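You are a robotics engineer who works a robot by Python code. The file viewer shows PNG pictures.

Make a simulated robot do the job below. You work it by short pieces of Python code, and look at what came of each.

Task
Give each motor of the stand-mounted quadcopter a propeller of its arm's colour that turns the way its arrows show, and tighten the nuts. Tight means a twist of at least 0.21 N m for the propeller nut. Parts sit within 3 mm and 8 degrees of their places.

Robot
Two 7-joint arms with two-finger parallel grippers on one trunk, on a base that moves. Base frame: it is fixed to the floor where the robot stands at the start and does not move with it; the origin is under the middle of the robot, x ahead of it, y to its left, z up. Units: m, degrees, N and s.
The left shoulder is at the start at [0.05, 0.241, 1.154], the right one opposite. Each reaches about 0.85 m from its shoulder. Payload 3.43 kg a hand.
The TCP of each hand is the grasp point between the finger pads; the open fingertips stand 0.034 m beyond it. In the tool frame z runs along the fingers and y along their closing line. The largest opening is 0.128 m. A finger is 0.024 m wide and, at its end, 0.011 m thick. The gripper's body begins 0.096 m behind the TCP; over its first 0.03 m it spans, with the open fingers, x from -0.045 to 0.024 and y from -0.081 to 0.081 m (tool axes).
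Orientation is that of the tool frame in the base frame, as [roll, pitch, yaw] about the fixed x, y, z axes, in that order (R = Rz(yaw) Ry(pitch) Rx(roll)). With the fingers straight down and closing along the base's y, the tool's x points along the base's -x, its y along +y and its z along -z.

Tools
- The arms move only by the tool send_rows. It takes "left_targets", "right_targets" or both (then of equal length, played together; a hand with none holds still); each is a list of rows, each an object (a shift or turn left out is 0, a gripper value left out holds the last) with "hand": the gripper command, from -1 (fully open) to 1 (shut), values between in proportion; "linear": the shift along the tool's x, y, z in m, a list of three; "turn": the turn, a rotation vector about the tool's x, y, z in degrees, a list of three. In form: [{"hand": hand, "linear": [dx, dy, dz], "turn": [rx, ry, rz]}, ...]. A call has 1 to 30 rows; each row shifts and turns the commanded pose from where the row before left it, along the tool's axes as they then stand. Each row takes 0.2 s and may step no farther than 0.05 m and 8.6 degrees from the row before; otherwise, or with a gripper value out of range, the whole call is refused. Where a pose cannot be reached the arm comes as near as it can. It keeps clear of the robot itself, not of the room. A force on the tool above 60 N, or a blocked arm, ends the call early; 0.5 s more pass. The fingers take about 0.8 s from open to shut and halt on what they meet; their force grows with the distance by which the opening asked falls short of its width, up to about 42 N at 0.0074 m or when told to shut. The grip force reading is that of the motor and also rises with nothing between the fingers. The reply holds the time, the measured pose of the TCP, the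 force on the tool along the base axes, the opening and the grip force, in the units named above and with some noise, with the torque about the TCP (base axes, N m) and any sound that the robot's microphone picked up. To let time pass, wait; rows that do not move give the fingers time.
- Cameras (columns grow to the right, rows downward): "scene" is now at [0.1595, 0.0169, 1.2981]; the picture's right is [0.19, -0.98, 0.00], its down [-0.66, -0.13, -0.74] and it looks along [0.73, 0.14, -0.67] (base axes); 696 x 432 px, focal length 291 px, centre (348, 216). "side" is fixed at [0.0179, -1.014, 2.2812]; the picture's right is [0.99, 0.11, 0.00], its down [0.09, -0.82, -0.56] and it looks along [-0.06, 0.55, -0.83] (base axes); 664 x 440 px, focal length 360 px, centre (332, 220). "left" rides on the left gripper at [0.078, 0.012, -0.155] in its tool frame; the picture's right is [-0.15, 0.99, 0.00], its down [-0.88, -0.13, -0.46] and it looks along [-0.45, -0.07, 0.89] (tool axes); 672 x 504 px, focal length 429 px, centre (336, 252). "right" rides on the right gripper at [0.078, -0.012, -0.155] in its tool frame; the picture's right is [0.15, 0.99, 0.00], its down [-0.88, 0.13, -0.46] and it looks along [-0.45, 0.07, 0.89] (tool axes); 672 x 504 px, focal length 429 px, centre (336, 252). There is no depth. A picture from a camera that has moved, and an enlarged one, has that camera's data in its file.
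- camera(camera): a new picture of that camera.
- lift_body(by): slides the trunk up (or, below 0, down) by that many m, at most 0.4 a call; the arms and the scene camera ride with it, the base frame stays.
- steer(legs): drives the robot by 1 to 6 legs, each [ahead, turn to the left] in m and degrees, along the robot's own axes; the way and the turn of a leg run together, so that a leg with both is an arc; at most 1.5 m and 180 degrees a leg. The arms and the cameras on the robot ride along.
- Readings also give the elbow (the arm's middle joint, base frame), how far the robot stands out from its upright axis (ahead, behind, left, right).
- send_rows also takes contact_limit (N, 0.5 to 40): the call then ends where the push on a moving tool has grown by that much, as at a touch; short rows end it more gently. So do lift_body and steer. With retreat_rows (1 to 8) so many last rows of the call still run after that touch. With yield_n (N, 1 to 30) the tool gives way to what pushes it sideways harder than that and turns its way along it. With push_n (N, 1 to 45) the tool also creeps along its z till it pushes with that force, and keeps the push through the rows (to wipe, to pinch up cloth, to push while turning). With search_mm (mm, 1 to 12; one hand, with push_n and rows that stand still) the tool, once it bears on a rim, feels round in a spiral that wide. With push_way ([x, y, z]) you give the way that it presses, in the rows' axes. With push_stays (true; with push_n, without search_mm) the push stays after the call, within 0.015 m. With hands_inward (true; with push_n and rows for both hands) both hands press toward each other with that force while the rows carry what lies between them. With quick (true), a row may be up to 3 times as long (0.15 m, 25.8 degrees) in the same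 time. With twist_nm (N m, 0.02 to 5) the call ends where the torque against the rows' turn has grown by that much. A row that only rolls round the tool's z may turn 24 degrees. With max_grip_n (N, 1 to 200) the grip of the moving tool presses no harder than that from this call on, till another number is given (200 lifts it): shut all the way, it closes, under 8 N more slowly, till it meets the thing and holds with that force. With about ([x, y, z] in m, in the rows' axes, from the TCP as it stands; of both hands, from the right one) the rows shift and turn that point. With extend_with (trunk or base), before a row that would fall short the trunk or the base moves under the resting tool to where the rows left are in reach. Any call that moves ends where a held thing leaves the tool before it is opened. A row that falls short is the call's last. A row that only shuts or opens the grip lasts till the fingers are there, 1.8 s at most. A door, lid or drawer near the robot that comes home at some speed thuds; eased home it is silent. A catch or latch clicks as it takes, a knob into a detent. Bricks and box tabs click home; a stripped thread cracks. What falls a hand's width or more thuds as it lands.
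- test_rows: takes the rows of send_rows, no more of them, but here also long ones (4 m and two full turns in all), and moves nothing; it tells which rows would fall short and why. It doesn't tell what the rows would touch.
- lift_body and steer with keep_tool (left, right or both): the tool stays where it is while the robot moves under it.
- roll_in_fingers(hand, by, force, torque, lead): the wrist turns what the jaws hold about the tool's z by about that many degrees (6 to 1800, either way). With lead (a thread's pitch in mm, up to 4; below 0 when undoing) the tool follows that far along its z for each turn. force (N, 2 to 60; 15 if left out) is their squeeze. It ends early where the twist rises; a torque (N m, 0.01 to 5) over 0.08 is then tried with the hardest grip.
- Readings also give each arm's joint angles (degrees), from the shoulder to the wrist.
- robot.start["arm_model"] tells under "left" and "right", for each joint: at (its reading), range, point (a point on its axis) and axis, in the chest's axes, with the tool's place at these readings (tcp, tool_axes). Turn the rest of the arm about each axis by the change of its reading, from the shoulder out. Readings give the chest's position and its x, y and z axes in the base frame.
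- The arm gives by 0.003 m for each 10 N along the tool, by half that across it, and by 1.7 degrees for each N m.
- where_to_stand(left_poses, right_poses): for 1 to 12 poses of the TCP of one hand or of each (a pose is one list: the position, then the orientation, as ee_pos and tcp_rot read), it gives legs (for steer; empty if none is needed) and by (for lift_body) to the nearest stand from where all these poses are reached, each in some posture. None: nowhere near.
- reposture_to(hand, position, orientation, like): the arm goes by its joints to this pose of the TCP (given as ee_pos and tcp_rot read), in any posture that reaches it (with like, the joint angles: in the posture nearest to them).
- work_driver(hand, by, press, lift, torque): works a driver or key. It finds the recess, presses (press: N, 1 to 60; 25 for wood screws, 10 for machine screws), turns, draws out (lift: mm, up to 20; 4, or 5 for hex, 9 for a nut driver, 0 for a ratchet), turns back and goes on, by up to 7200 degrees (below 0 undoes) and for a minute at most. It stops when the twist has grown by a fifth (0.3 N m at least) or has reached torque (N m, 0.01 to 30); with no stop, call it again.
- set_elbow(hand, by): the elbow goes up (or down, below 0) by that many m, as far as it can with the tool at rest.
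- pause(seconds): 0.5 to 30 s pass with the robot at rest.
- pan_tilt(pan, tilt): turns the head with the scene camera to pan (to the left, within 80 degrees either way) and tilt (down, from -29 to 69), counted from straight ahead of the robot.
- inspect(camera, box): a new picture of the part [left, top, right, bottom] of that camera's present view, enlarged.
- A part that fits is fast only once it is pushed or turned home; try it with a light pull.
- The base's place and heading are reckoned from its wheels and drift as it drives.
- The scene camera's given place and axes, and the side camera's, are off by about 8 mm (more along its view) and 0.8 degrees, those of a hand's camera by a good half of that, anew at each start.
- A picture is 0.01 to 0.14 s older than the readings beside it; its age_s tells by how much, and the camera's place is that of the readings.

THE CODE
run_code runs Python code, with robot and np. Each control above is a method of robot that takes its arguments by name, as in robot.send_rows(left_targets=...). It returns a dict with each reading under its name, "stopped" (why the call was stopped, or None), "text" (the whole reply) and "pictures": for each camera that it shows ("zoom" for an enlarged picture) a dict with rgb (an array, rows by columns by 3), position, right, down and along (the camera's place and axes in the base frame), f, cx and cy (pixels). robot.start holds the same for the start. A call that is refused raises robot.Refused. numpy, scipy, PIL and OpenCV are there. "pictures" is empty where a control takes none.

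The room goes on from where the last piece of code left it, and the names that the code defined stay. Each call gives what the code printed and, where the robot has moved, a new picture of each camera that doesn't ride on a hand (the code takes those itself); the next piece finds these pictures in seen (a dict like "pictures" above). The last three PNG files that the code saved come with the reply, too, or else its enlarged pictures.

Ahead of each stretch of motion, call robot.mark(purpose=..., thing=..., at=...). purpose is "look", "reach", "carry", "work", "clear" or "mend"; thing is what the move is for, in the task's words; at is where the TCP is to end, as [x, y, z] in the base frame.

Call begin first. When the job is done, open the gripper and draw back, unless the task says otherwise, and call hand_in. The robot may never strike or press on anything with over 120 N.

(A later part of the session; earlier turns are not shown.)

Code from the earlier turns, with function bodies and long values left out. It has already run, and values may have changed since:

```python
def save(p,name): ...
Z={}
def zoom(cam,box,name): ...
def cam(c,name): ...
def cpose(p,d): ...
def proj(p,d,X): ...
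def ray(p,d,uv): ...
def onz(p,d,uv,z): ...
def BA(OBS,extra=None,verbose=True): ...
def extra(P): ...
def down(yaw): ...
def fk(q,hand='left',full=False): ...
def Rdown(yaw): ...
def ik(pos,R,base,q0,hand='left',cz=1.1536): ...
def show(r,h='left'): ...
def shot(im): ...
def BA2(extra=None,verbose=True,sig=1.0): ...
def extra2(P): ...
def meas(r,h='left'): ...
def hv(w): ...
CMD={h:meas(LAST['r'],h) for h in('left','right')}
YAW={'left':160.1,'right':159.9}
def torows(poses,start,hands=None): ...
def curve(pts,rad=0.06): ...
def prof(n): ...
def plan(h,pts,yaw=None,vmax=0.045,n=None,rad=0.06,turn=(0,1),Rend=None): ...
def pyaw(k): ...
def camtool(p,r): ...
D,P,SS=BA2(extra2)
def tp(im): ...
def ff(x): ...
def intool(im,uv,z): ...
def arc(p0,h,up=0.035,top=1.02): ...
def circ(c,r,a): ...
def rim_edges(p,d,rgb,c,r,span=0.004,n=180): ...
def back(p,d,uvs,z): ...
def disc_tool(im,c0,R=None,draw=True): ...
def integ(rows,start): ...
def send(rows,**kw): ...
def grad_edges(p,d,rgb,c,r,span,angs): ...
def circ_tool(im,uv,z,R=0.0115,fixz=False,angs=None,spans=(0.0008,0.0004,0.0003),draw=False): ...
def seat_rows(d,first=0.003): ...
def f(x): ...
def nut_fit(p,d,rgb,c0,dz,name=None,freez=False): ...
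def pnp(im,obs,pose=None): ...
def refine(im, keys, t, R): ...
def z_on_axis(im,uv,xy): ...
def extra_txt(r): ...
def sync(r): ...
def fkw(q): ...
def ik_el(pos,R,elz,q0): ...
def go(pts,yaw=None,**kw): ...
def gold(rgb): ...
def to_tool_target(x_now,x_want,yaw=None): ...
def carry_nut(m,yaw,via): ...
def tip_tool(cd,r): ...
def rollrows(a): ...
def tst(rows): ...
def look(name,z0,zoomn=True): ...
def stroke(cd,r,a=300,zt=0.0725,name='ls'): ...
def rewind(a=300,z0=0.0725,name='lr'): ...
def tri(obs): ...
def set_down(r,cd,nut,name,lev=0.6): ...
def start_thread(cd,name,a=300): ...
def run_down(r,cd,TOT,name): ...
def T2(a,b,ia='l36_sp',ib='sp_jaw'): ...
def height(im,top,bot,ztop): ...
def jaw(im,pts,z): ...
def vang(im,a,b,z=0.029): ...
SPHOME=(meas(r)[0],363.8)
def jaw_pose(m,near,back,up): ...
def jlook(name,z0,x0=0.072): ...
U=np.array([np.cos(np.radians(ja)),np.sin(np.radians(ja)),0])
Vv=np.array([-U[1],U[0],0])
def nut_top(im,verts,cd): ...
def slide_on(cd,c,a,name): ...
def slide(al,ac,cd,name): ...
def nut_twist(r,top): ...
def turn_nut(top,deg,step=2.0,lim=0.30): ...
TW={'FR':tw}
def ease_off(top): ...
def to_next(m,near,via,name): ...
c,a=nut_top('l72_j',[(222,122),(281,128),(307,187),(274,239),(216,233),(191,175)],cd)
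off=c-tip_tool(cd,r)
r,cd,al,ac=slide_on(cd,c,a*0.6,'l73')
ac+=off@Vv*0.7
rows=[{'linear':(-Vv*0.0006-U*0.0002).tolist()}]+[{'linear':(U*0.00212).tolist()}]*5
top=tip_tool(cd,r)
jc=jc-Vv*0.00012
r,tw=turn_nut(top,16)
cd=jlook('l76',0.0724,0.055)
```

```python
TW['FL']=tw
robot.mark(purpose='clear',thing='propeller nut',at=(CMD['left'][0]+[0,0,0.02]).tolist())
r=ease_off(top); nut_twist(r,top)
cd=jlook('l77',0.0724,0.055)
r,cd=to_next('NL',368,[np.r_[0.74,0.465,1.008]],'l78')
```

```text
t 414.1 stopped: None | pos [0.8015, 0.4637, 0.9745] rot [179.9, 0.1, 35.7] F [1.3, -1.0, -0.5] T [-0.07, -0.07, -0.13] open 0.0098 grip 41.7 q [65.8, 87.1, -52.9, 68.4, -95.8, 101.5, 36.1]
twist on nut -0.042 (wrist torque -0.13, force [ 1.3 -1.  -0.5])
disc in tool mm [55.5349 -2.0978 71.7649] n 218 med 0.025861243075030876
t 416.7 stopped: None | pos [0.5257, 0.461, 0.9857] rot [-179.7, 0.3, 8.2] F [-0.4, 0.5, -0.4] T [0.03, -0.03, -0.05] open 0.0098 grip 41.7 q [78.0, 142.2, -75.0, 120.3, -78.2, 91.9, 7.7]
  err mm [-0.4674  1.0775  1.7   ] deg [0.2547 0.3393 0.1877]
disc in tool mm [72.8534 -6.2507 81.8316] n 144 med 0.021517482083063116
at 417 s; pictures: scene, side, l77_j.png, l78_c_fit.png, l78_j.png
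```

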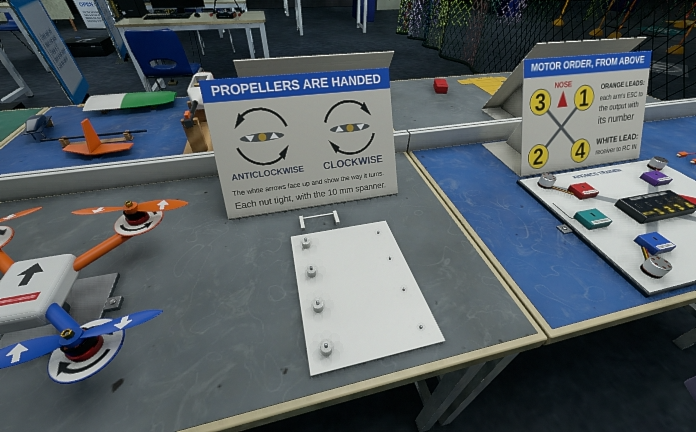

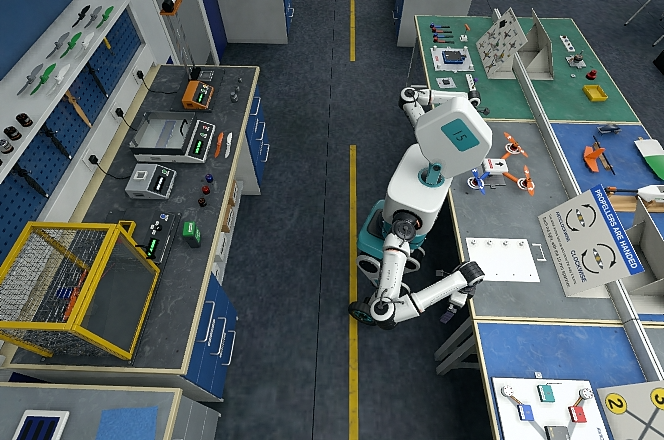

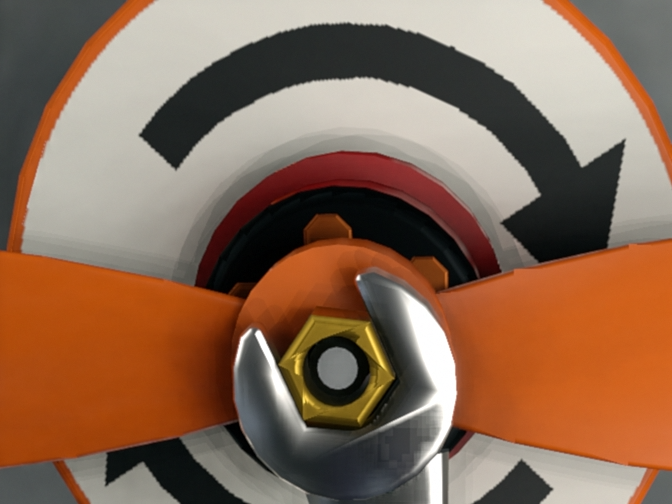

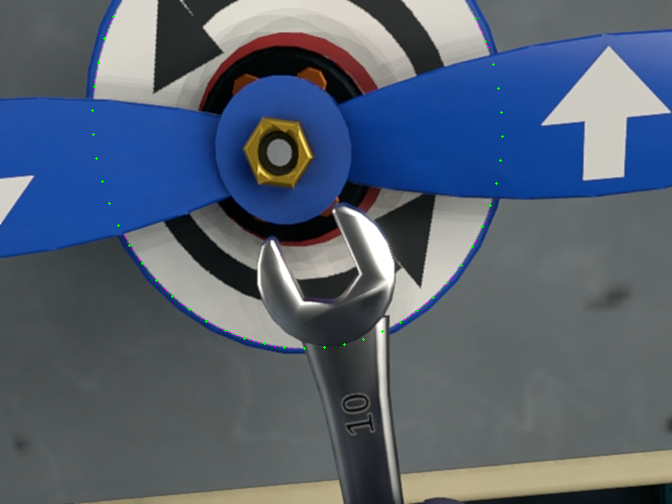

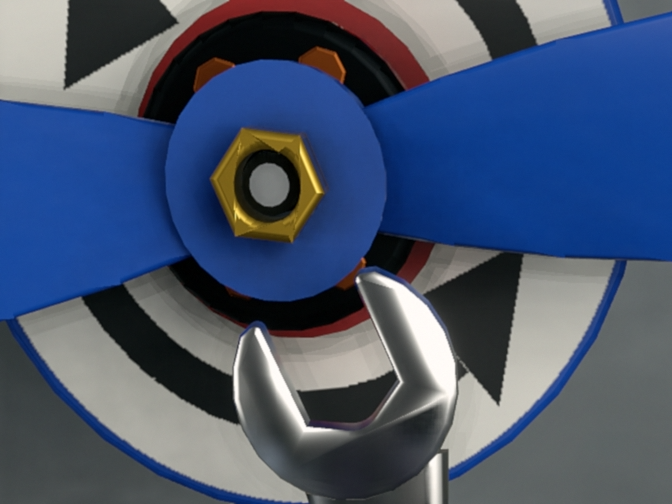

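```python
def slide_on(cd,c,a,name):
    al=(c-jc)@U; ac=(c-jc)@Vv; dz=cd[2]-0.0724
    first=U*(al-0.0135)+Vv*ac*0.8+[0,0,dz]
    rows=[{'linear':(first/3).tolist(),'turn':[0,0,float(a/3)]}]*3
    r=send(rows,about=jc.tolist()); YAW['left']-=a
    cd=jlook(name+'a',0.0724,0.068); top=tip_tool(cd,r)
    al=(top-jc)@U; ac=(top-jc)@Vv; print('before slide: along',al*1000,'across',ac*1000,'disc z',cd[2]*1000)
    return r,cd,al,ac
c,a=nut_top('l78_j',[(243,128),(300,135),(324,192),(292,243),(235,236),(211,179)],cd)
off=c-tip_tool(cd,r); print('off',off*1000)
r,cd,al,ac=slide_on(cd,c,a*0.6,'l79')
ac+=off@Vv*0.7
assert abs(ac)<0.0016 and 0.0112<al<0.018 and 0.0712<cd[2]<0.0742
r,cd,top=slide(al,ac,cd,'l80')
```

```text
nut [72.7195 -6.5659 39.2316] along 18.715436957703577 across 0.18648676506995474 angle to jaw 0.5 R 5.724273877994342
off [ 0.0771 -0.1042 -2.3011]
t 417.6 stopped: None | pos [0.5312, 0.4619, 0.9782] rot [-179.8, 0.2, 8.3] F [0.5, -0.2, 1.2] T [-0.03, 0.0, -0.03] open 0.0098 grip 42.5 q [78.0, 141.0, -76.6, 119.8, -79.2, 90.6, 8.1]
disc in tool mm [67.0495 -5.6503 73.2623] n 166 med 0.02614554013555606
before slide: along 12.902430410851238 across -0.5707992201087865 disc z 73.2623217189284
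t 419.2 stopped: None | pos [0.5424, 0.4676, 0.9765] rot [-179.9, 0.2, 7.9] F [-0.8, -0.3, 0.0] T [0.02, 0.02, 0.0] open 0.0098 grip 41.9 q [77.4, 138.9, -76.6, 117.6, -79.5, 90.2, 7.6]
disc in tool mm [55.5641 -2.0782 72.0943] n 218 med 0.023685163299695666
on: along 0.8655004342548489 across -0.028957749665614502
at 419 s; pictures: scene, side, l79a_j.png, l80_c_fit.png, l80_j.png
```

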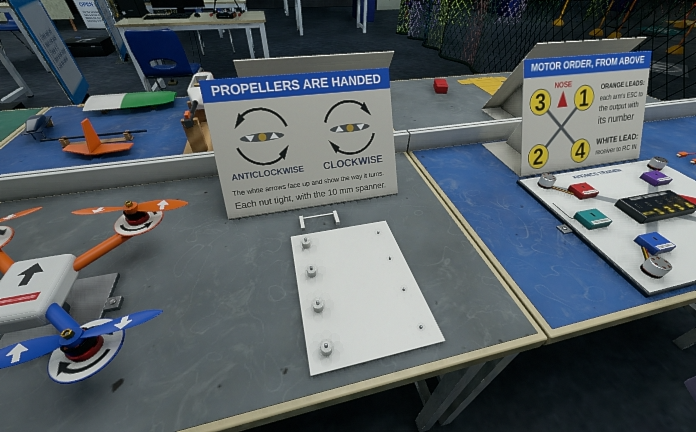

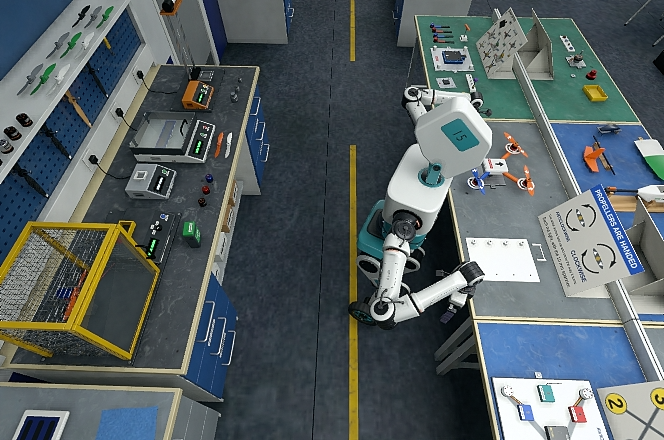

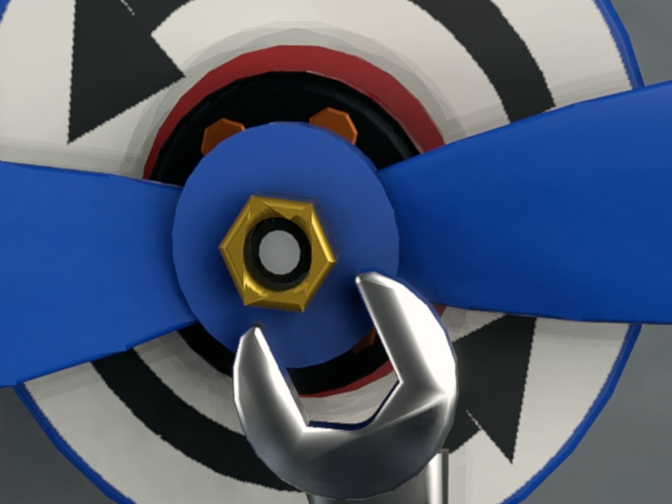

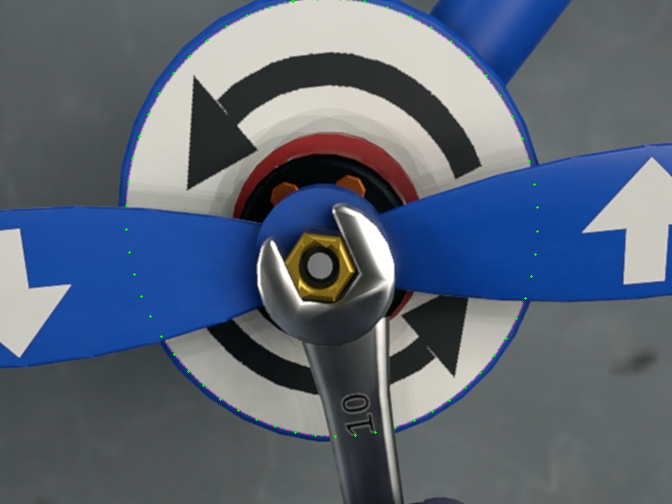

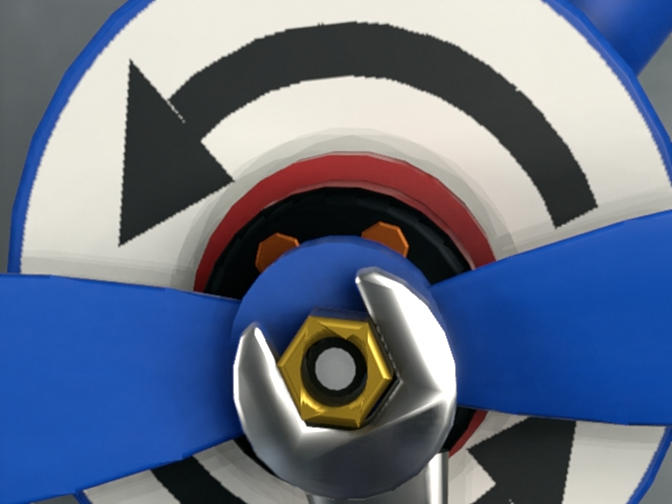

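```python
robot.mark(purpose='work',thing='propeller nut',at=CMD['left'][0].tolist())
r,tw=turn_nut(top,16)
cd=jlook('l81',0.0724,0.055)
```

```text
t 422.3 stopped: stopped in row 8 (left hand): the torque grew by the amount asked; the commanded pose is now the measured one | pos [0.5413, 0.4812, 0.9761] rot [-179.8, 0.0, -6.0] F [-1.3, 1.4, -0.6] T [0.04, -0.01, 0.07] open 0.0098 grip 41.9 q [79.8, 138.6, -77.6, 115.2, -81.0, 91.8, -8.4]
turned 13.9
twist on nut -0.003 (wrist torque 0.07, force [-1.3  1.4 -0.6])
disc in tool mm [55.5227 -2.0886 72.5207] n 219 med 0.025563602281085396
at 422 s; pictures: scene, side, l81_c_fit.png, l81_j.png
```

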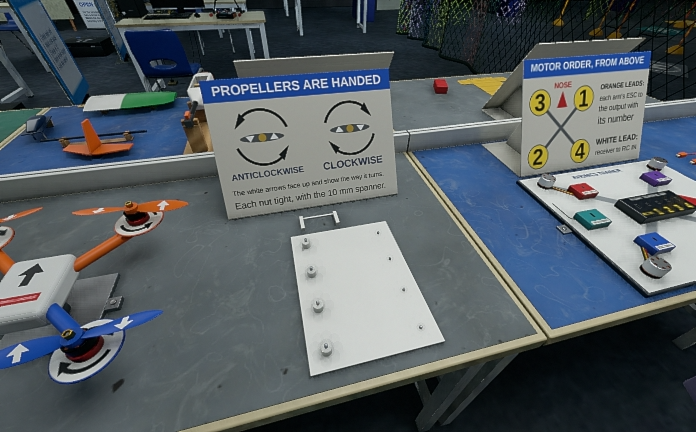

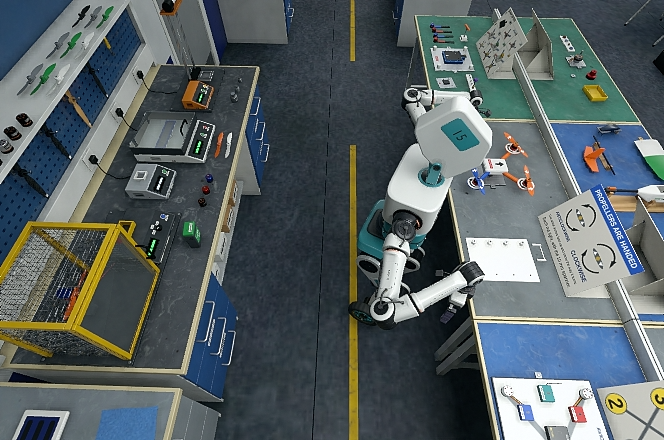

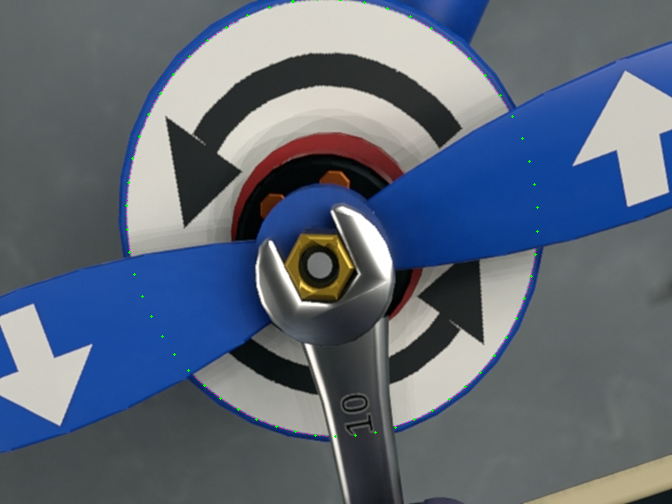

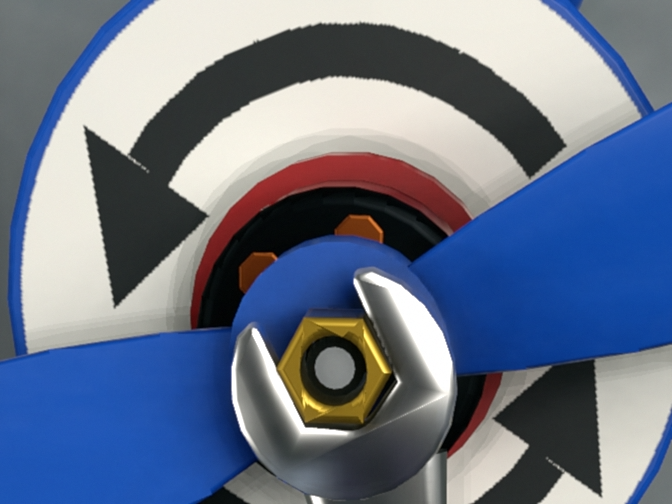

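```python
r,tw=turn_nut(tip_tool(cd,r),2.0,step=1.0,lim=0.45)
cd=jlook('l82',0.0724,0.055)
```

```text
t 423.8 stopped: None | pos [0.5409, 0.4809, 0.9764] rot [-179.7, -0.1, -7.5] F [-1.0, -0.3, -0.1] T [-0.04, -0.04, 0.25] open 0.0098 grip 42.1 q [79.9, 138.6, -77.7, 114.9, -81.0, 91.7, -10.2]
turned 1.5
twist on nut 0.276 (wrist torque 0.25, force [-0.23 -0.44 -0.3 ])
disc in tool mm [55.4577 -2.2117 72.4793] n 220 med 0.023860078092678705
at 424 s; pictures: scene, side, l82_c_fit.png, l82_j.png
```

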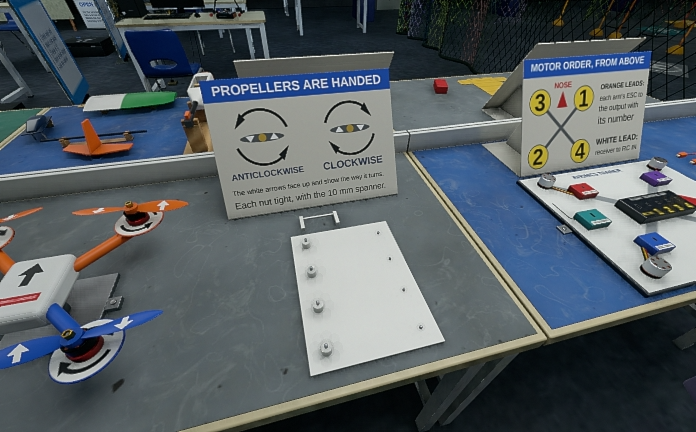

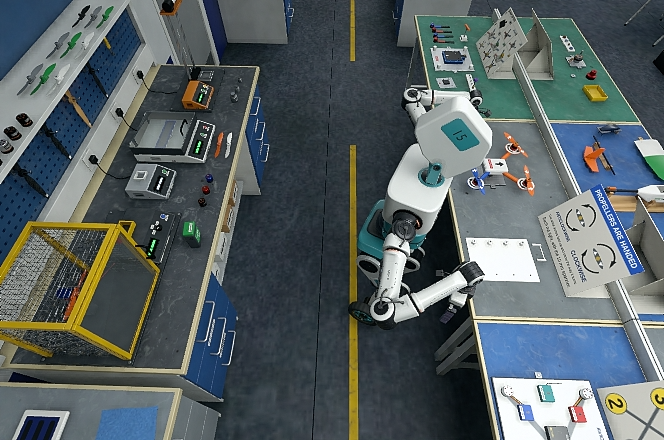

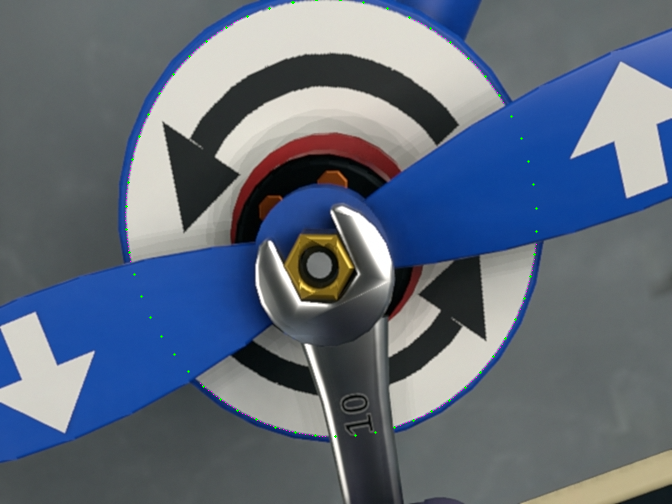

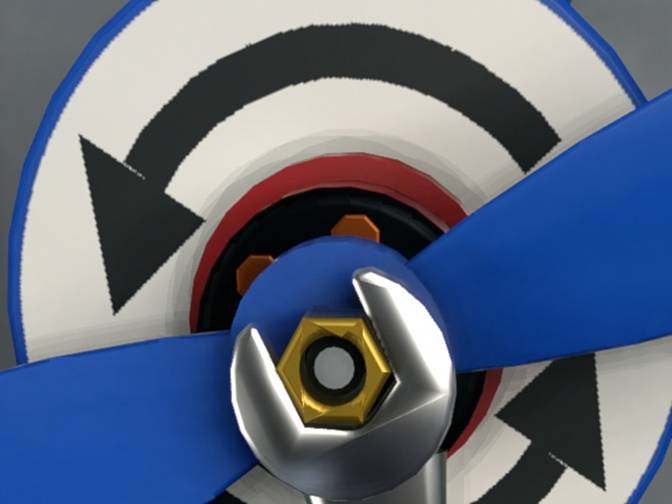

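```python
TW['NL']=tw
print('body top',tri([(Z['z_quad'],D['scene'],(413,139)),(Z['zs_quad'],D['side'],(350,195))]))
top=tip_tool(cd,r)
robot.mark(purpose='clear',thing='propeller nut',at=(CMD['left'][0]+[0,0,0.02]).tolist())
r=ease_off(top); nut_twist(r,top)
cd=jlook('l83',0.0724,0.055)
print(jaw_pose('NR',223,0.018,0.008),YAW)
r,cd=to_next('NR',223,[np.r_[0.58,0.42,1.008]],'l84')
```

```text
body top [0.7734 0.3681 0.909 ]
t 424.5 stopped: None | pos [0.5422, 0.4779, 0.976] rot [-179.6, 0.1, -2.2] F [-1.8, 1.1, 0.5] T [0.04, 0.06, 0.08] open 0.0098 grip 42.3 q [79.1, 138.7, -77.4, 116.1, -80.7, 91.3, -3.9]
twist on nut 0.018 (wrist torque 0.08, force [-1.8  1.1  0.5])
disc in tool mm [55.5738 -2.0353 72.2573] n 219 med 0.028698477018279656
(array([0.6646, 0.2817, 0.984 ]), np.float64(223.29136293649248)) {'left': np.float64(357.8), 'right': 159.9}
t 429.6 stopped: None | pos [0.6671, 0.2803, 0.9852] rot [180.0, 0.0, -136.1] F [0.1, -0.5, -0.3] T [0.02, -0.01, 0.02] open 0.0098 grip 42.3 q [75.9, 101.4, -64.2, 123.5, -81.0, 98.4, -92.7]
  err mm [ 2.5312 -1.3564  1.2   ] deg [-0.     -0.      0.6086]
disc in tool mm [71.3923 -4.67   81.2141] n 152 med 0.022982690728201582
at 430 s; pictures: scene, side, l83_j.png, l84_c_fit.png, l84_j.png
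```

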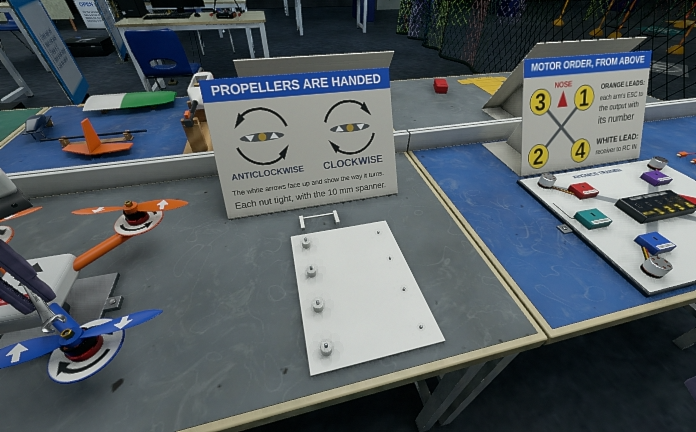

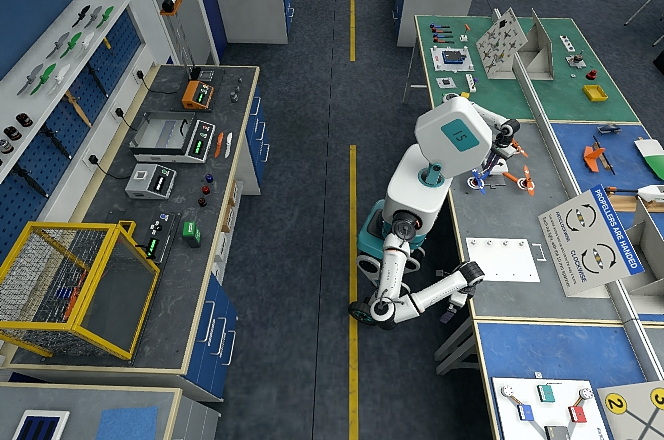

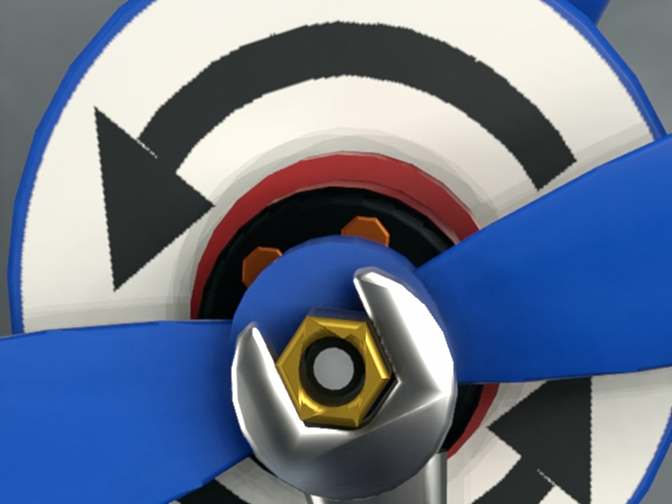

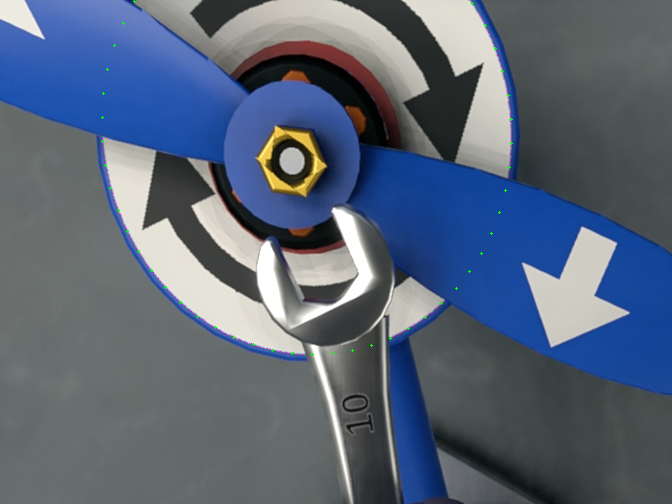

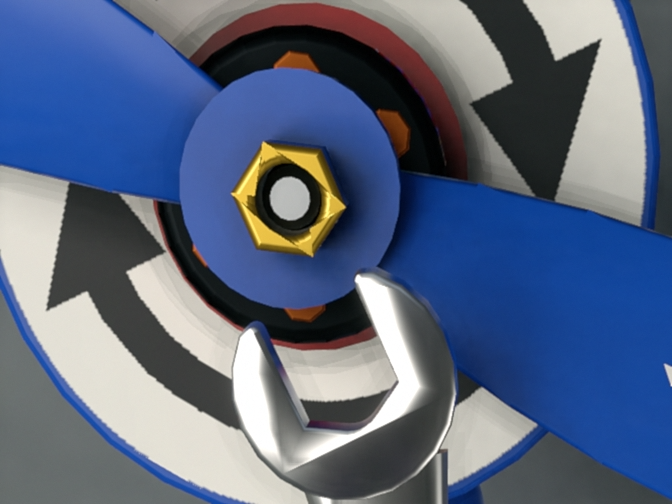

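```python
c,a=nut_top('l84_j',[(265,141),(322,149),(346,206),(312,257),(255,249),(231,193)],cd)
off=c-tip_tool(cd,r); print('off',off*1000)
r,cd,al,ac=slide_on(cd,c,a*0.6,'l85')
ac+=off@Vv*0.7
assert abs(ac)<0.0016 and 0.0112<al<0.018 and 0.0712<cd[2]<0.0742
r,cd,top=slide(al,ac,cd,'l86')
```

```text
nut [71.1893 -4.6726 38.6141] along 16.746883127279407 across 1.618593513357874 angle to jaw 1.0 R 5.7752066283303956
off [-0.203  -0.0025 -2.3   ]
t 430.6 stopped: None | pos [0.6632, 0.2787, 0.9749] rot [179.9, 0.0, -136.5] F [0.0, -0.1, 0.0] T [0.02, -0.03, -0.01] open 0.0098 grip 41.7 q [75.0, 101.9, -65.3, 124.6, -81.7, 96.5, -92.8]
disc in tool mm [67.8324 -5.6828 72.1038] n 163 med 0.02516498570537956
before slide: along 13.748213311208664 across -0.15910203267222536 disc z 72.10379894599706
t 432.1 stopped: None | pos [0.6566, 0.2663, 0.9762] rot [179.9, 0.1, -136.5] F [-0.7, 0.7, -1.2] T [0.02, -0.01, -0.05] open 0.0098 grip 42.0 q [74.9, 101.4, -64.7, 126.8, -81.4, 96.6, -90.1]
disc in tool mm [55.7217 -2.2191 72.3225] n 218 med 0.029240200557820173
on: along 1.0856723297631865 across 0.029951998599992494
at 432 s; pictures: scene, side, l85a_j.png, l86_c_fit.png, l86_j.png
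```

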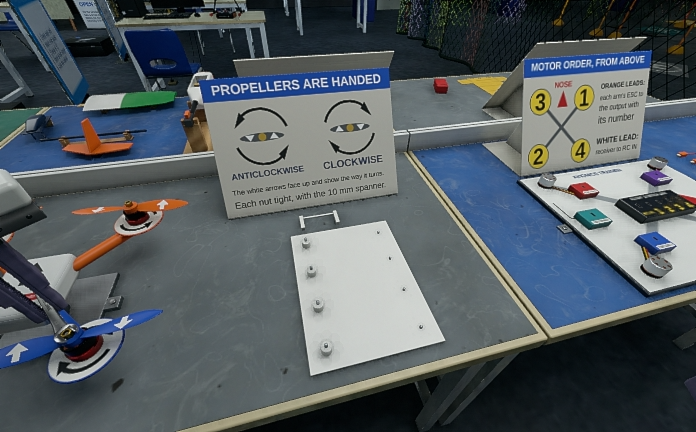

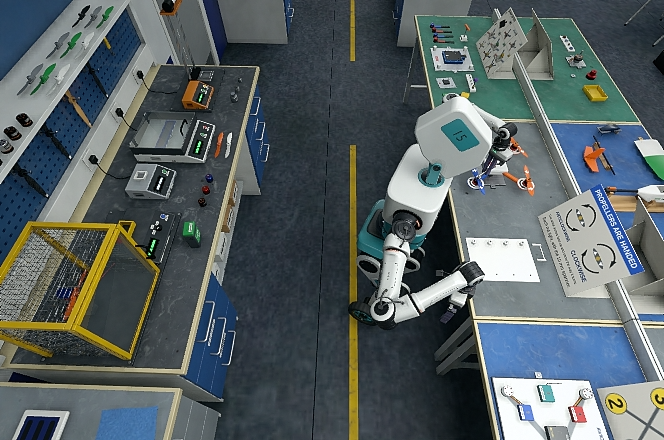

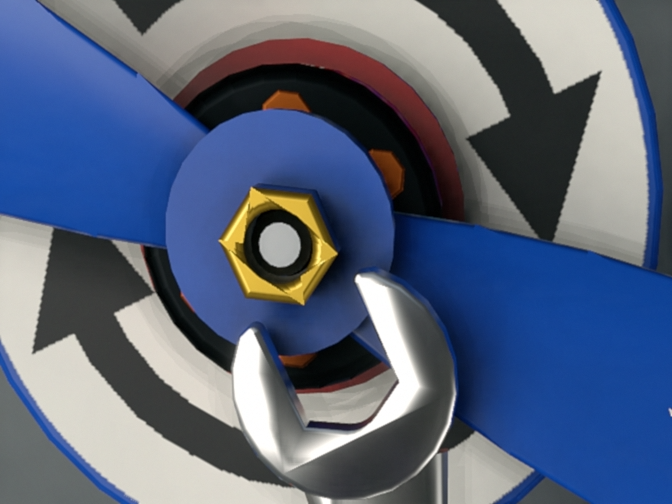

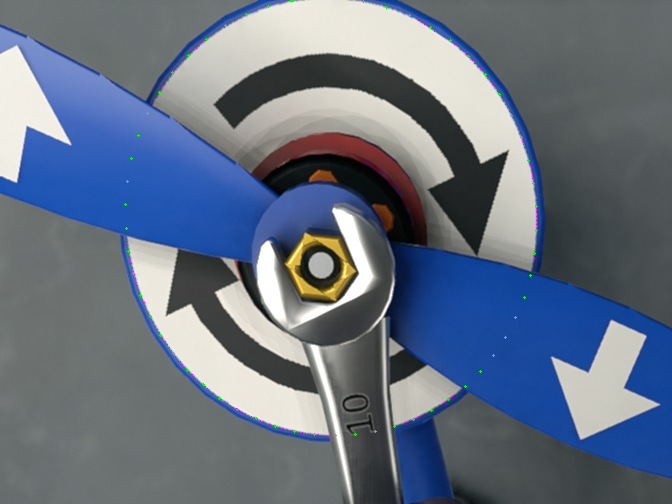

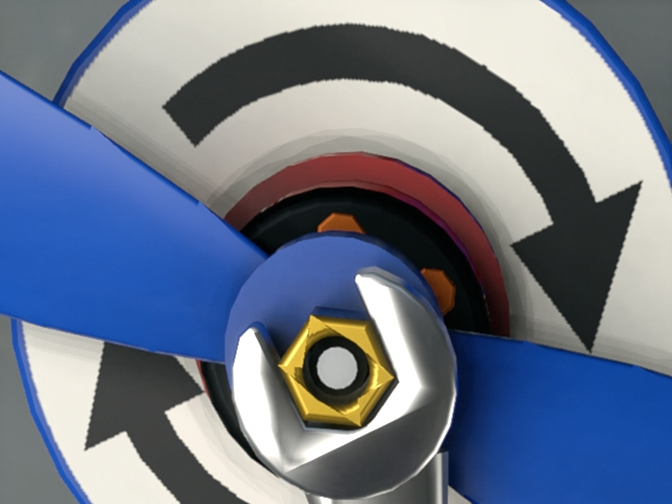

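```python
robot.mark(purpose='work',thing='propeller nut',at=CMD['left'][0].tolist())
r,tw=turn_nut(top,16,lim=0.40)
cd=jlook('l87',0.0724,0.055)
```

```text
t 435.4 stopped: None | pos [0.666, 0.2562, 0.9768] rot [180.0, 0.0, -152.4] F [0.6, 2.3, -0.4] T [0.04, 0.0, 0.22] open 0.0098 grip 41.9 q [74.4, 98.0, -63.7, 125.7, -81.8, 97.5, -103.8]
turned 15.9
twist on nut 0.290 (wrist torque 0.22, force [1.36 2.22 0.53])
disc in tool mm [55.6656 -2.4446 72.8717] n 218 med 0.022645186959373287
at 435 s; pictures: scene, side, l87_c_fit.png, l87_j.png
```

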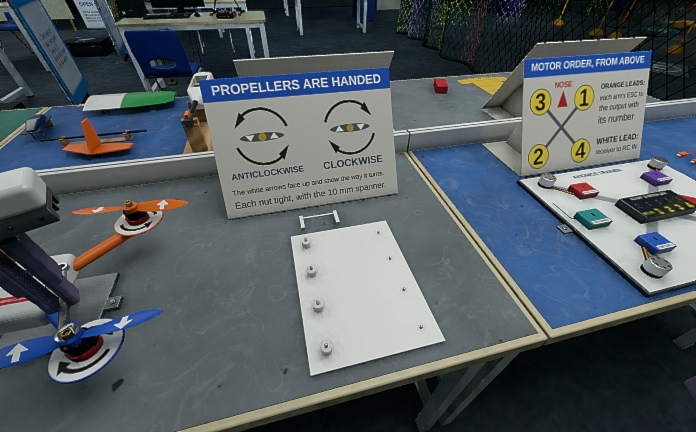

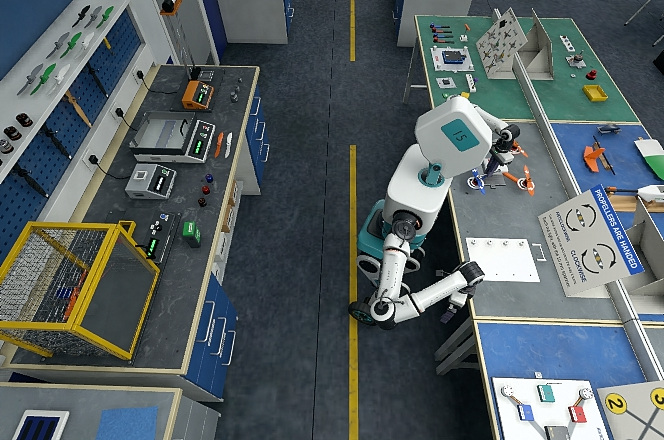

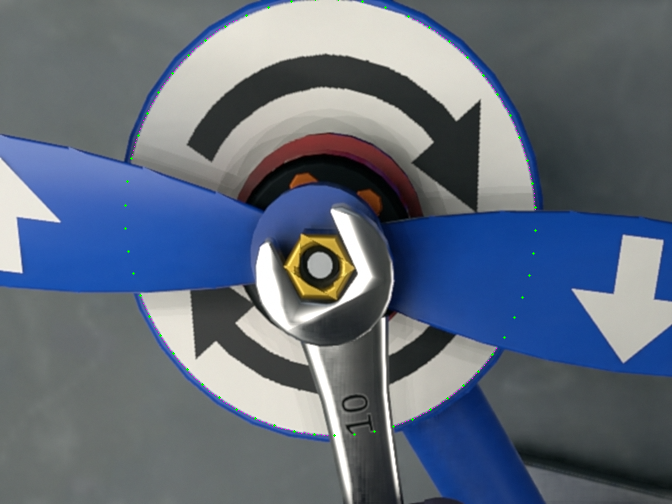

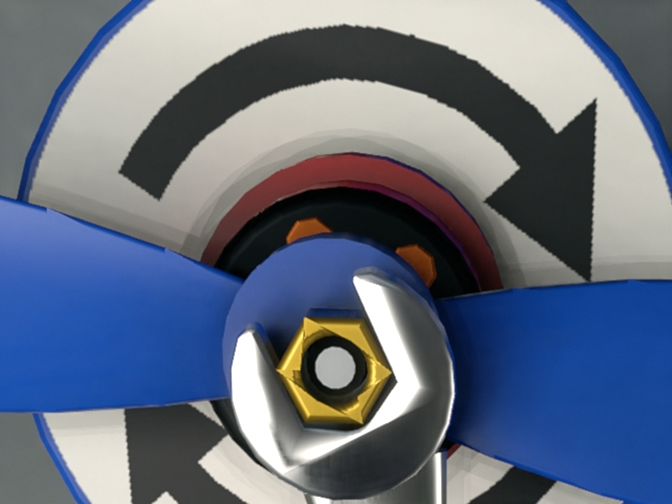

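```python
r,tw=turn_nut(tip_tool(cd,r),1.5,step=1.5,lim=0.40); TW['NR']=tw
cd=jlook('l88',0.0724,0.055); top=tip_tool(cd,r)
assert tw>0.26
robot.mark(purpose='clear',thing='propeller nut',at=(CMD['left'][0]+[0,0,0.02]).tolist())
r=ease_off(top); nut_twist(r,top)
cd=jlook('l89',0.0724,0.055)
p0,R0=CMD['left']; H=SPHOME[0]
robot.mark(purpose='carry',thing='10 mm spanner',at=H.tolist())
r=go([p0+R0@(-U*0.006)+[0,0,0.035],np.r_[0.70,0.17,1.008],np.r_[H[:2],1.0],H+[0,0,0.008]],SPHOME[1],vmax=0.035,rad=0.03,turn=(0.06,0.66),test=True)
poses,_=plan('left',[p0+R0@(-U*0.006)+[0,0,0.035],np.r_[0.70,0.17,1.008],np.r_[H[:2],1.0],H+[0,0,0.008]],SPHOME[1],0.035,rad=0.03,turn=(0.06,0.66))
for p,R in poses: print(p.round(3),round(np.degrees(np.arctan2(R[1,0],R[0,0]))),'jaw',(p+R@[0.064,0,0.035]).round(3),'ring',(p+R@[-0.076,0,0.035]).round(3))
```

```text
t 436.4 stopped: None | pos [0.6673, 0.2539, 0.977] rot [180.0, 0.1, -153.7] F [0.6, 3.0, 0.5] T [0.02, 0.0, 0.22] open 0.0098 grip 41.9 q [74.4, 97.6, -63.6, 125.6, -82.0, 97.7, -104.7]
turned 1.3
twist on nut 0.370 (wrist torque 0.22, force [0.34 3.27 0.42])
disc in tool mm [55.6926 -2.5215 72.8584] n 216 med 0.02653997574665265
t 437.2 stopped: None | pos [0.6643, 0.2588, 0.9763] rot [-179.7, -0.3, -148.5] F [2.0, 1.1, 0.6] T [0.03, -0.02, -0.06] open 0.0098 grip 41.6 q [74.1, 99.2, -63.6, 125.8, -81.5, 96.9, -100.7]
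twist on nut -0.072 (wrist torque -0.06, force [2.  1.1 0.6])
disc in tool mm [55.5489 -1.9915 72.6841] n 217 med 0.020795679087796948
34 every row is in reach
[0.665 0.259 0.979] -148 jaw [0.61  0.225 0.944] ring [0.729 0.299 0.943]
[0.665 0.26  0.984] -148 jaw [0.611 0.226 0.949] ring [0.73  0.299 0.949]
[0.666 0.26  0.992] -148 jaw [0.612 0.226 0.957] ring [0.731 0.299 0.956]
[0.669 0.257 1.001] -143 jaw [0.618 0.219 0.967] ring [0.73  0.302 0.966]
[0.672 0.25  1.008] -135 jaw [0.627 0.205 0.973] ring [0.726 0.303 0.972]
[0.676 0.241 1.01 ] -127 jaw [0.638 0.189 0.975] ring [0.722 0.301 0.975]
[0.679 0.231 1.01 ] -119 jaw [0.649 0.174 0.975] ring [0.716 0.297 0.975]
[0.683 0.221 1.01 ] -111 jaw [0.66  0.161 0.975] ring [0.709 0.292 0.974]
[0.686 0.211 1.009] -102 jaw [0.672 0.148 0.975] ring [0.702 0.285 0.974]
[0.689 0.201 1.009] -94 jaw [0.685 0.137 0.974] ring [0.695 0.277 0.974]
[0.693 0.191 1.009] -86 jaw [0.697 0.127 0.974] ring [0.687 0.267 0.973]
[0.695 0.181 1.008] -78 jaw [0.709 0.119 0.973] ring [0.679 0.256 0.973]
[0.697 0.171 1.008] -70 jaw [0.719 0.111 0.973] ring [0.671 0.242 0.972]
[0.698 0.161 1.007] -61 jaw [0.729 0.105 0.972] ring [0.662 0.228 0.972]
[0.699 0.151 1.006] -53 jaw [0.737 0.099 0.971] ring [0.653 0.211 0.971]
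[0.699 0.14  1.005] -45 jaw [0.744 0.095 0.97 ] ring [0.645 0.194 0.97 ]
[0.698 0.13  1.004] -37 jaw [0.749 0.092 0.969] ring [0.637 0.175 0.968]
[0.698 0.12  1.002] -29 jaw [0.754 0.089 0.967] ring [0.631 0.156 0.967]
[0.697 0.11  0.997] -20 jaw [0.757 0.088 0.962] ring [0.626 0.137 0.962]
[0.697 0.103 0.99 ] -12 jaw [0.759 0.09  0.955] ring [0.623 0.119 0.955]
[0.697 0.099 0.98 ] -4 jaw [0.761 0.095 0.945] ring [0.621 0.105 0.945]
[0.697 0.098 0.97 ] 4 jaw [0.761 0.102 0.935] ring [0.621 0.093 0.935]
[0.697 0.098 0.96 ] 4 jaw [0.761 0.102 0.925] ring [0.621 0.093 0.925]
[0.697 0.098 0.949] 4 jaw [0.761 0.102 0.914] ring [0.621 0.093 0.914]
[0.697 0.098 0.939] 4 jaw [0.761 0.102 0.904] ring [0.621 0.093 0.904]
[0.697 0.098 0.929] 4 jaw [0.761 0.102 0.894] ring [0.621 0.093 0.894]
[0.697 0.098 0.918] 4 jaw [0.761 0.102 0.883] ring [0.621 0.093 0.883]
[0.697 0.098 0.908] 4 jaw [0.761 0.102 0.873] ring [0.621 0.093 0.873]
[0.697 0.098 0.897] 4 jaw [0.761 0.102 0.862] ring [0.621 0.093 0.862]
[0.697 0.098 0.887] 4 jaw [0.761 0.102 0.852] ring [0.621 0.093 0.852]
[0.697 0.098 0.877] 4 jaw [0.761 0.102 0.842] ring [0.621 0.093 0.842]
[0.697 0.098 0.869] 4 jaw [0.761 0.102 0.834] ring [0.621 0.093 0.834]
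[0.697 0.098 0.864] 4 jaw [0.761 0.102 0.829] ring [0.621 0.093 0.829]
[0.697 0.098 0.861] 4 jaw [0.761 0.102 0.826] ring [0.621 0.093 0.826]
at 437 s; pictures: scene, side, l88_j.png, l89_c_fit.png, l89_j.png
```

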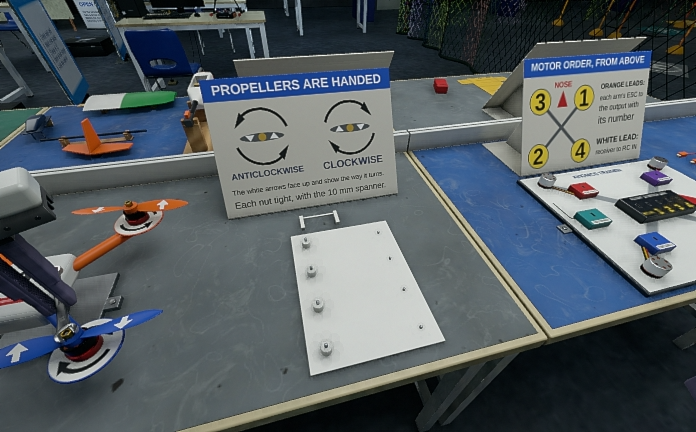

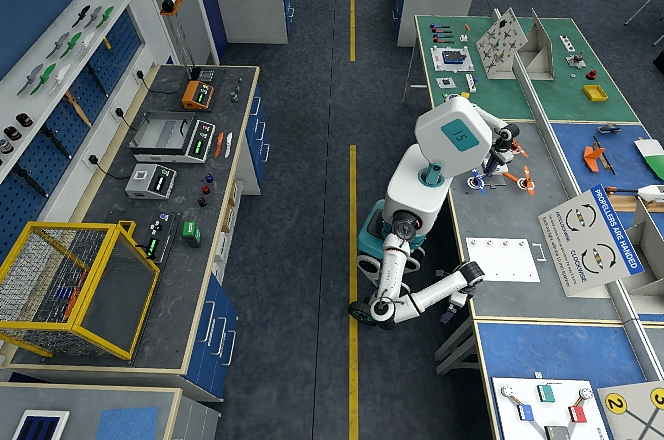

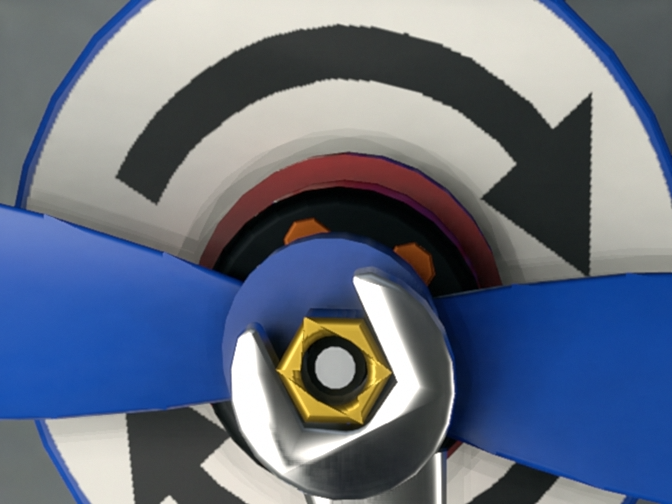

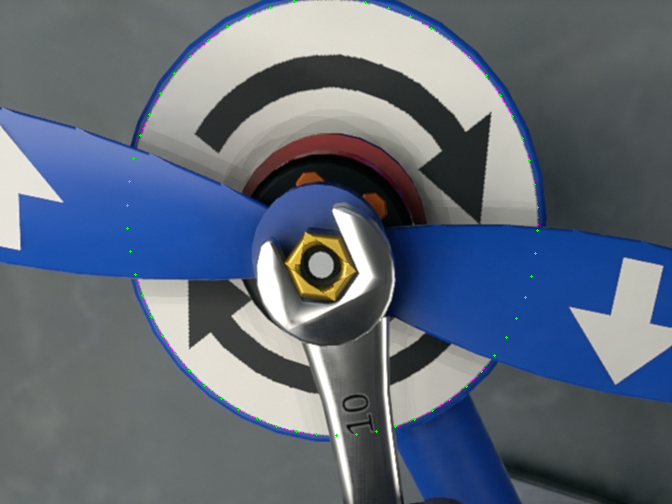

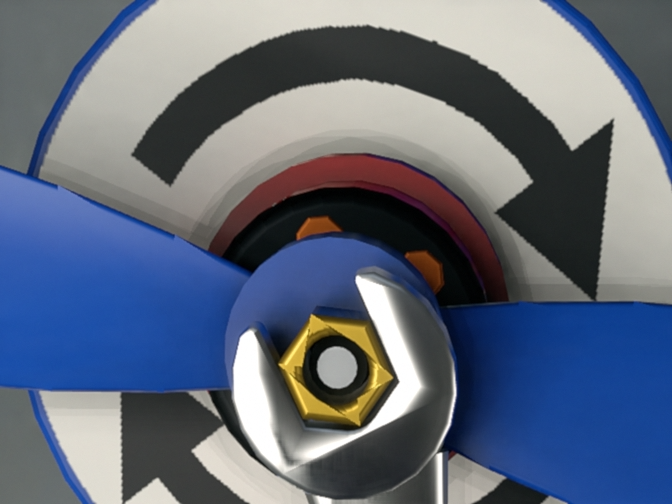

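```python
pz=poses[:22]; Re=poses[-1][1]
pz+=[(np.r_[H[:2],z],Re) for z in (0.955,0.935,0.912,0.891,0.874,0.864,0.860)]
rows=torows(pz,CMD['left']); tst(rows)
r=send(rows); YAW['left']=SPHOME[1]
r=send([{'linear':[0,0,0.0012]}]*9,contact_limit=3)
zoom('scene',[180,275,270,365],'s90')
```

```text
t 443.4 stopped: None | pos [0.6966, 0.098, 0.8589] rot [-179.7, -0.2, 3.9] F [0.3, -1.0, -0.3] T [0.02, 0.05, 0.01] open 0.0098 grip 42.3 q [69.0, 65.9, -77.9, 120.1, -101.1, 88.2, 77.5]
t 445.3 stopped: stopped in row 7 (left hand): the force on the tool changed by as much as was asked; the commanded pose now lies on the row's line, as far along as the tool got | pos [0.6977, 0.0996, 0.8533] rot [-179.7, -0.1, 3.9] F [-0.5, -0.1, 0.9] T [0.03, 0.04, -0.02] open 0.0098 grip 42.3 q [68.3, 65.8, -78.2, 119.8, -101.7, 87.5, 77.3]
s90 (432, 696, 3) {'position': array([ 0.3965, -0.081 ,  1.3022]), 'right': array([-0.1607, -0.987 ,  0.    ]), 'down': array([-0.6655,  0.1084, -0.7385]), 'along': array([ 0.7289, -0.1187, -0.6743]), 'f': 1394.7, 'cx': 938.4, 'cy': -283.2, 'age_s': 0.034}
at 445 s; pictures: scene, side, s90.png
```

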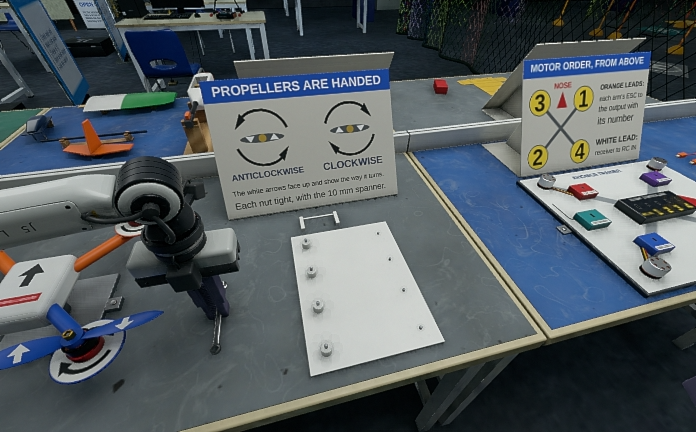

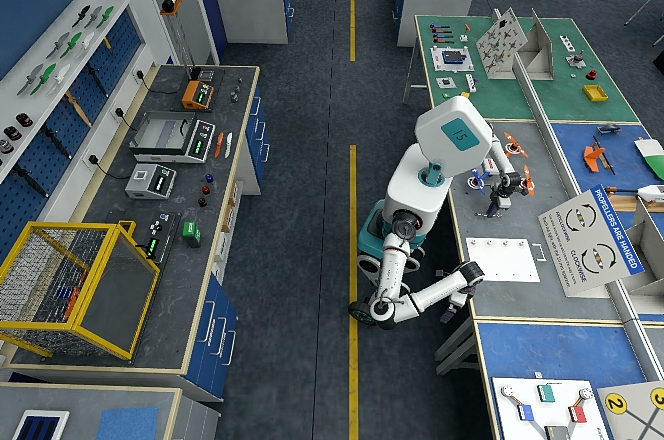

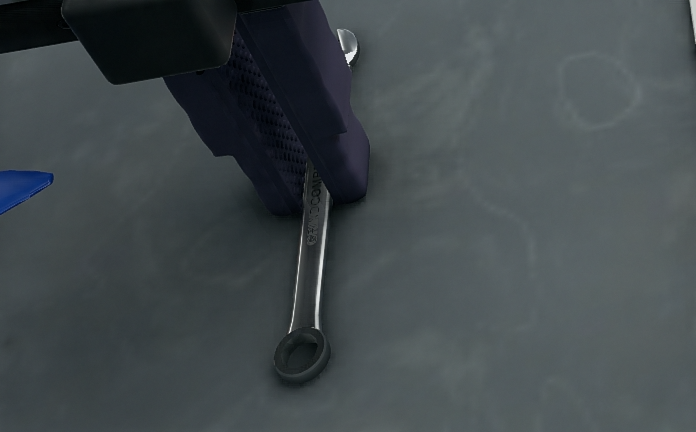

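```python
p0=CMD['left'][0]; end=np.array([0.68,-0.03,1.06])
robot.mark(purpose='clear',thing='10 mm spanner',at=end.tolist())
send([{'hand':hv(0.035)}])
r=go([p0+[0,0,0.07],end],w=0.128,wat=0.3,rad=0.06)
print(TW)
zoom('scene',[0,270,175,400],'f_NR')
zoom('scene',[0,175,200,290],'f_far')
zoom('side',[450,115,555,235],'f_side')
```

```text
t 446.1 stopped: None | pos [0.6976, 0.0995, 0.8533] rot [-179.7, -0.1, 3.9] F [0.4, -0.3, 0.4] T [0.0, -0.02, -0.03] open 0.0348 grip 0.1 q [68.3, 65.8, -78.2, 119.8, -101.7, 87.5, 77.3]
t 448.1 stopped: None | pos [0.6799, -0.0311, 1.0602] rot [-179.8, -0.1, 3.9] F [0.4, -1.4, 0.2] T [-0.04, 0.01, 0.02] open 0.1278 grip 0.0 q [105.0, 40.4, -82.2, 107.5, -73.6, 103.1, 93.7]
  err mm [-0.1 -1.1  0.2] deg [ 0.2063 -0.0863  0.1002]
{'FR': np.float64(0.3272623498361037), 'FL': np.float64(0.3382298408604046), 'NL': np.float64(0.27550490904322844), 'NR': np.float64(0.37035330349478857)}
f_NR (432, 696, 3) {'position': array([ 0.3965, -0.0812,  1.3019]), 'right': array([-0.1608, -0.987 , -0.0002]), 'down': array([-0.6655,  0.1086, -0.7384]), 'along': array([ 0.7289, -0.1186, -0.6743]), 'f': 965.6, 'cx': 1156.4, 'cy': -179.4, 'age_s': 0.032}
f_far (432, 696, 3) {'position': array([ 0.3965, -0.0812,  1.3019]), 'right': array([-0.1608, -0.987 , -0.0002]), 'down': array([-0.6655,  0.1086, -0.7384]), 'along': array([ 0.7289, -0.1186, -0.6743]), 'f': 1011.2, 'cx': 1211.0, 'cy': 158.6, 'age_s': 0.032}
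f_side (440, 664, 3) {'position': array([ 0.0179, -1.014 ,  2.2812]), 'right': array([0.9937, 0.1121, 0.    ]), 'down': array([ 0.093 , -0.8247, -0.5579]), 'along': array([-0.0625,  0.5544, -0.8299]), 'f': 1319.5, 'cx': -293.2, 'cy': 385.0, 'age_s': 0.107}
at 448 s; pictures: scene, side, f_NR.png, f_far.png, f_side.png
```

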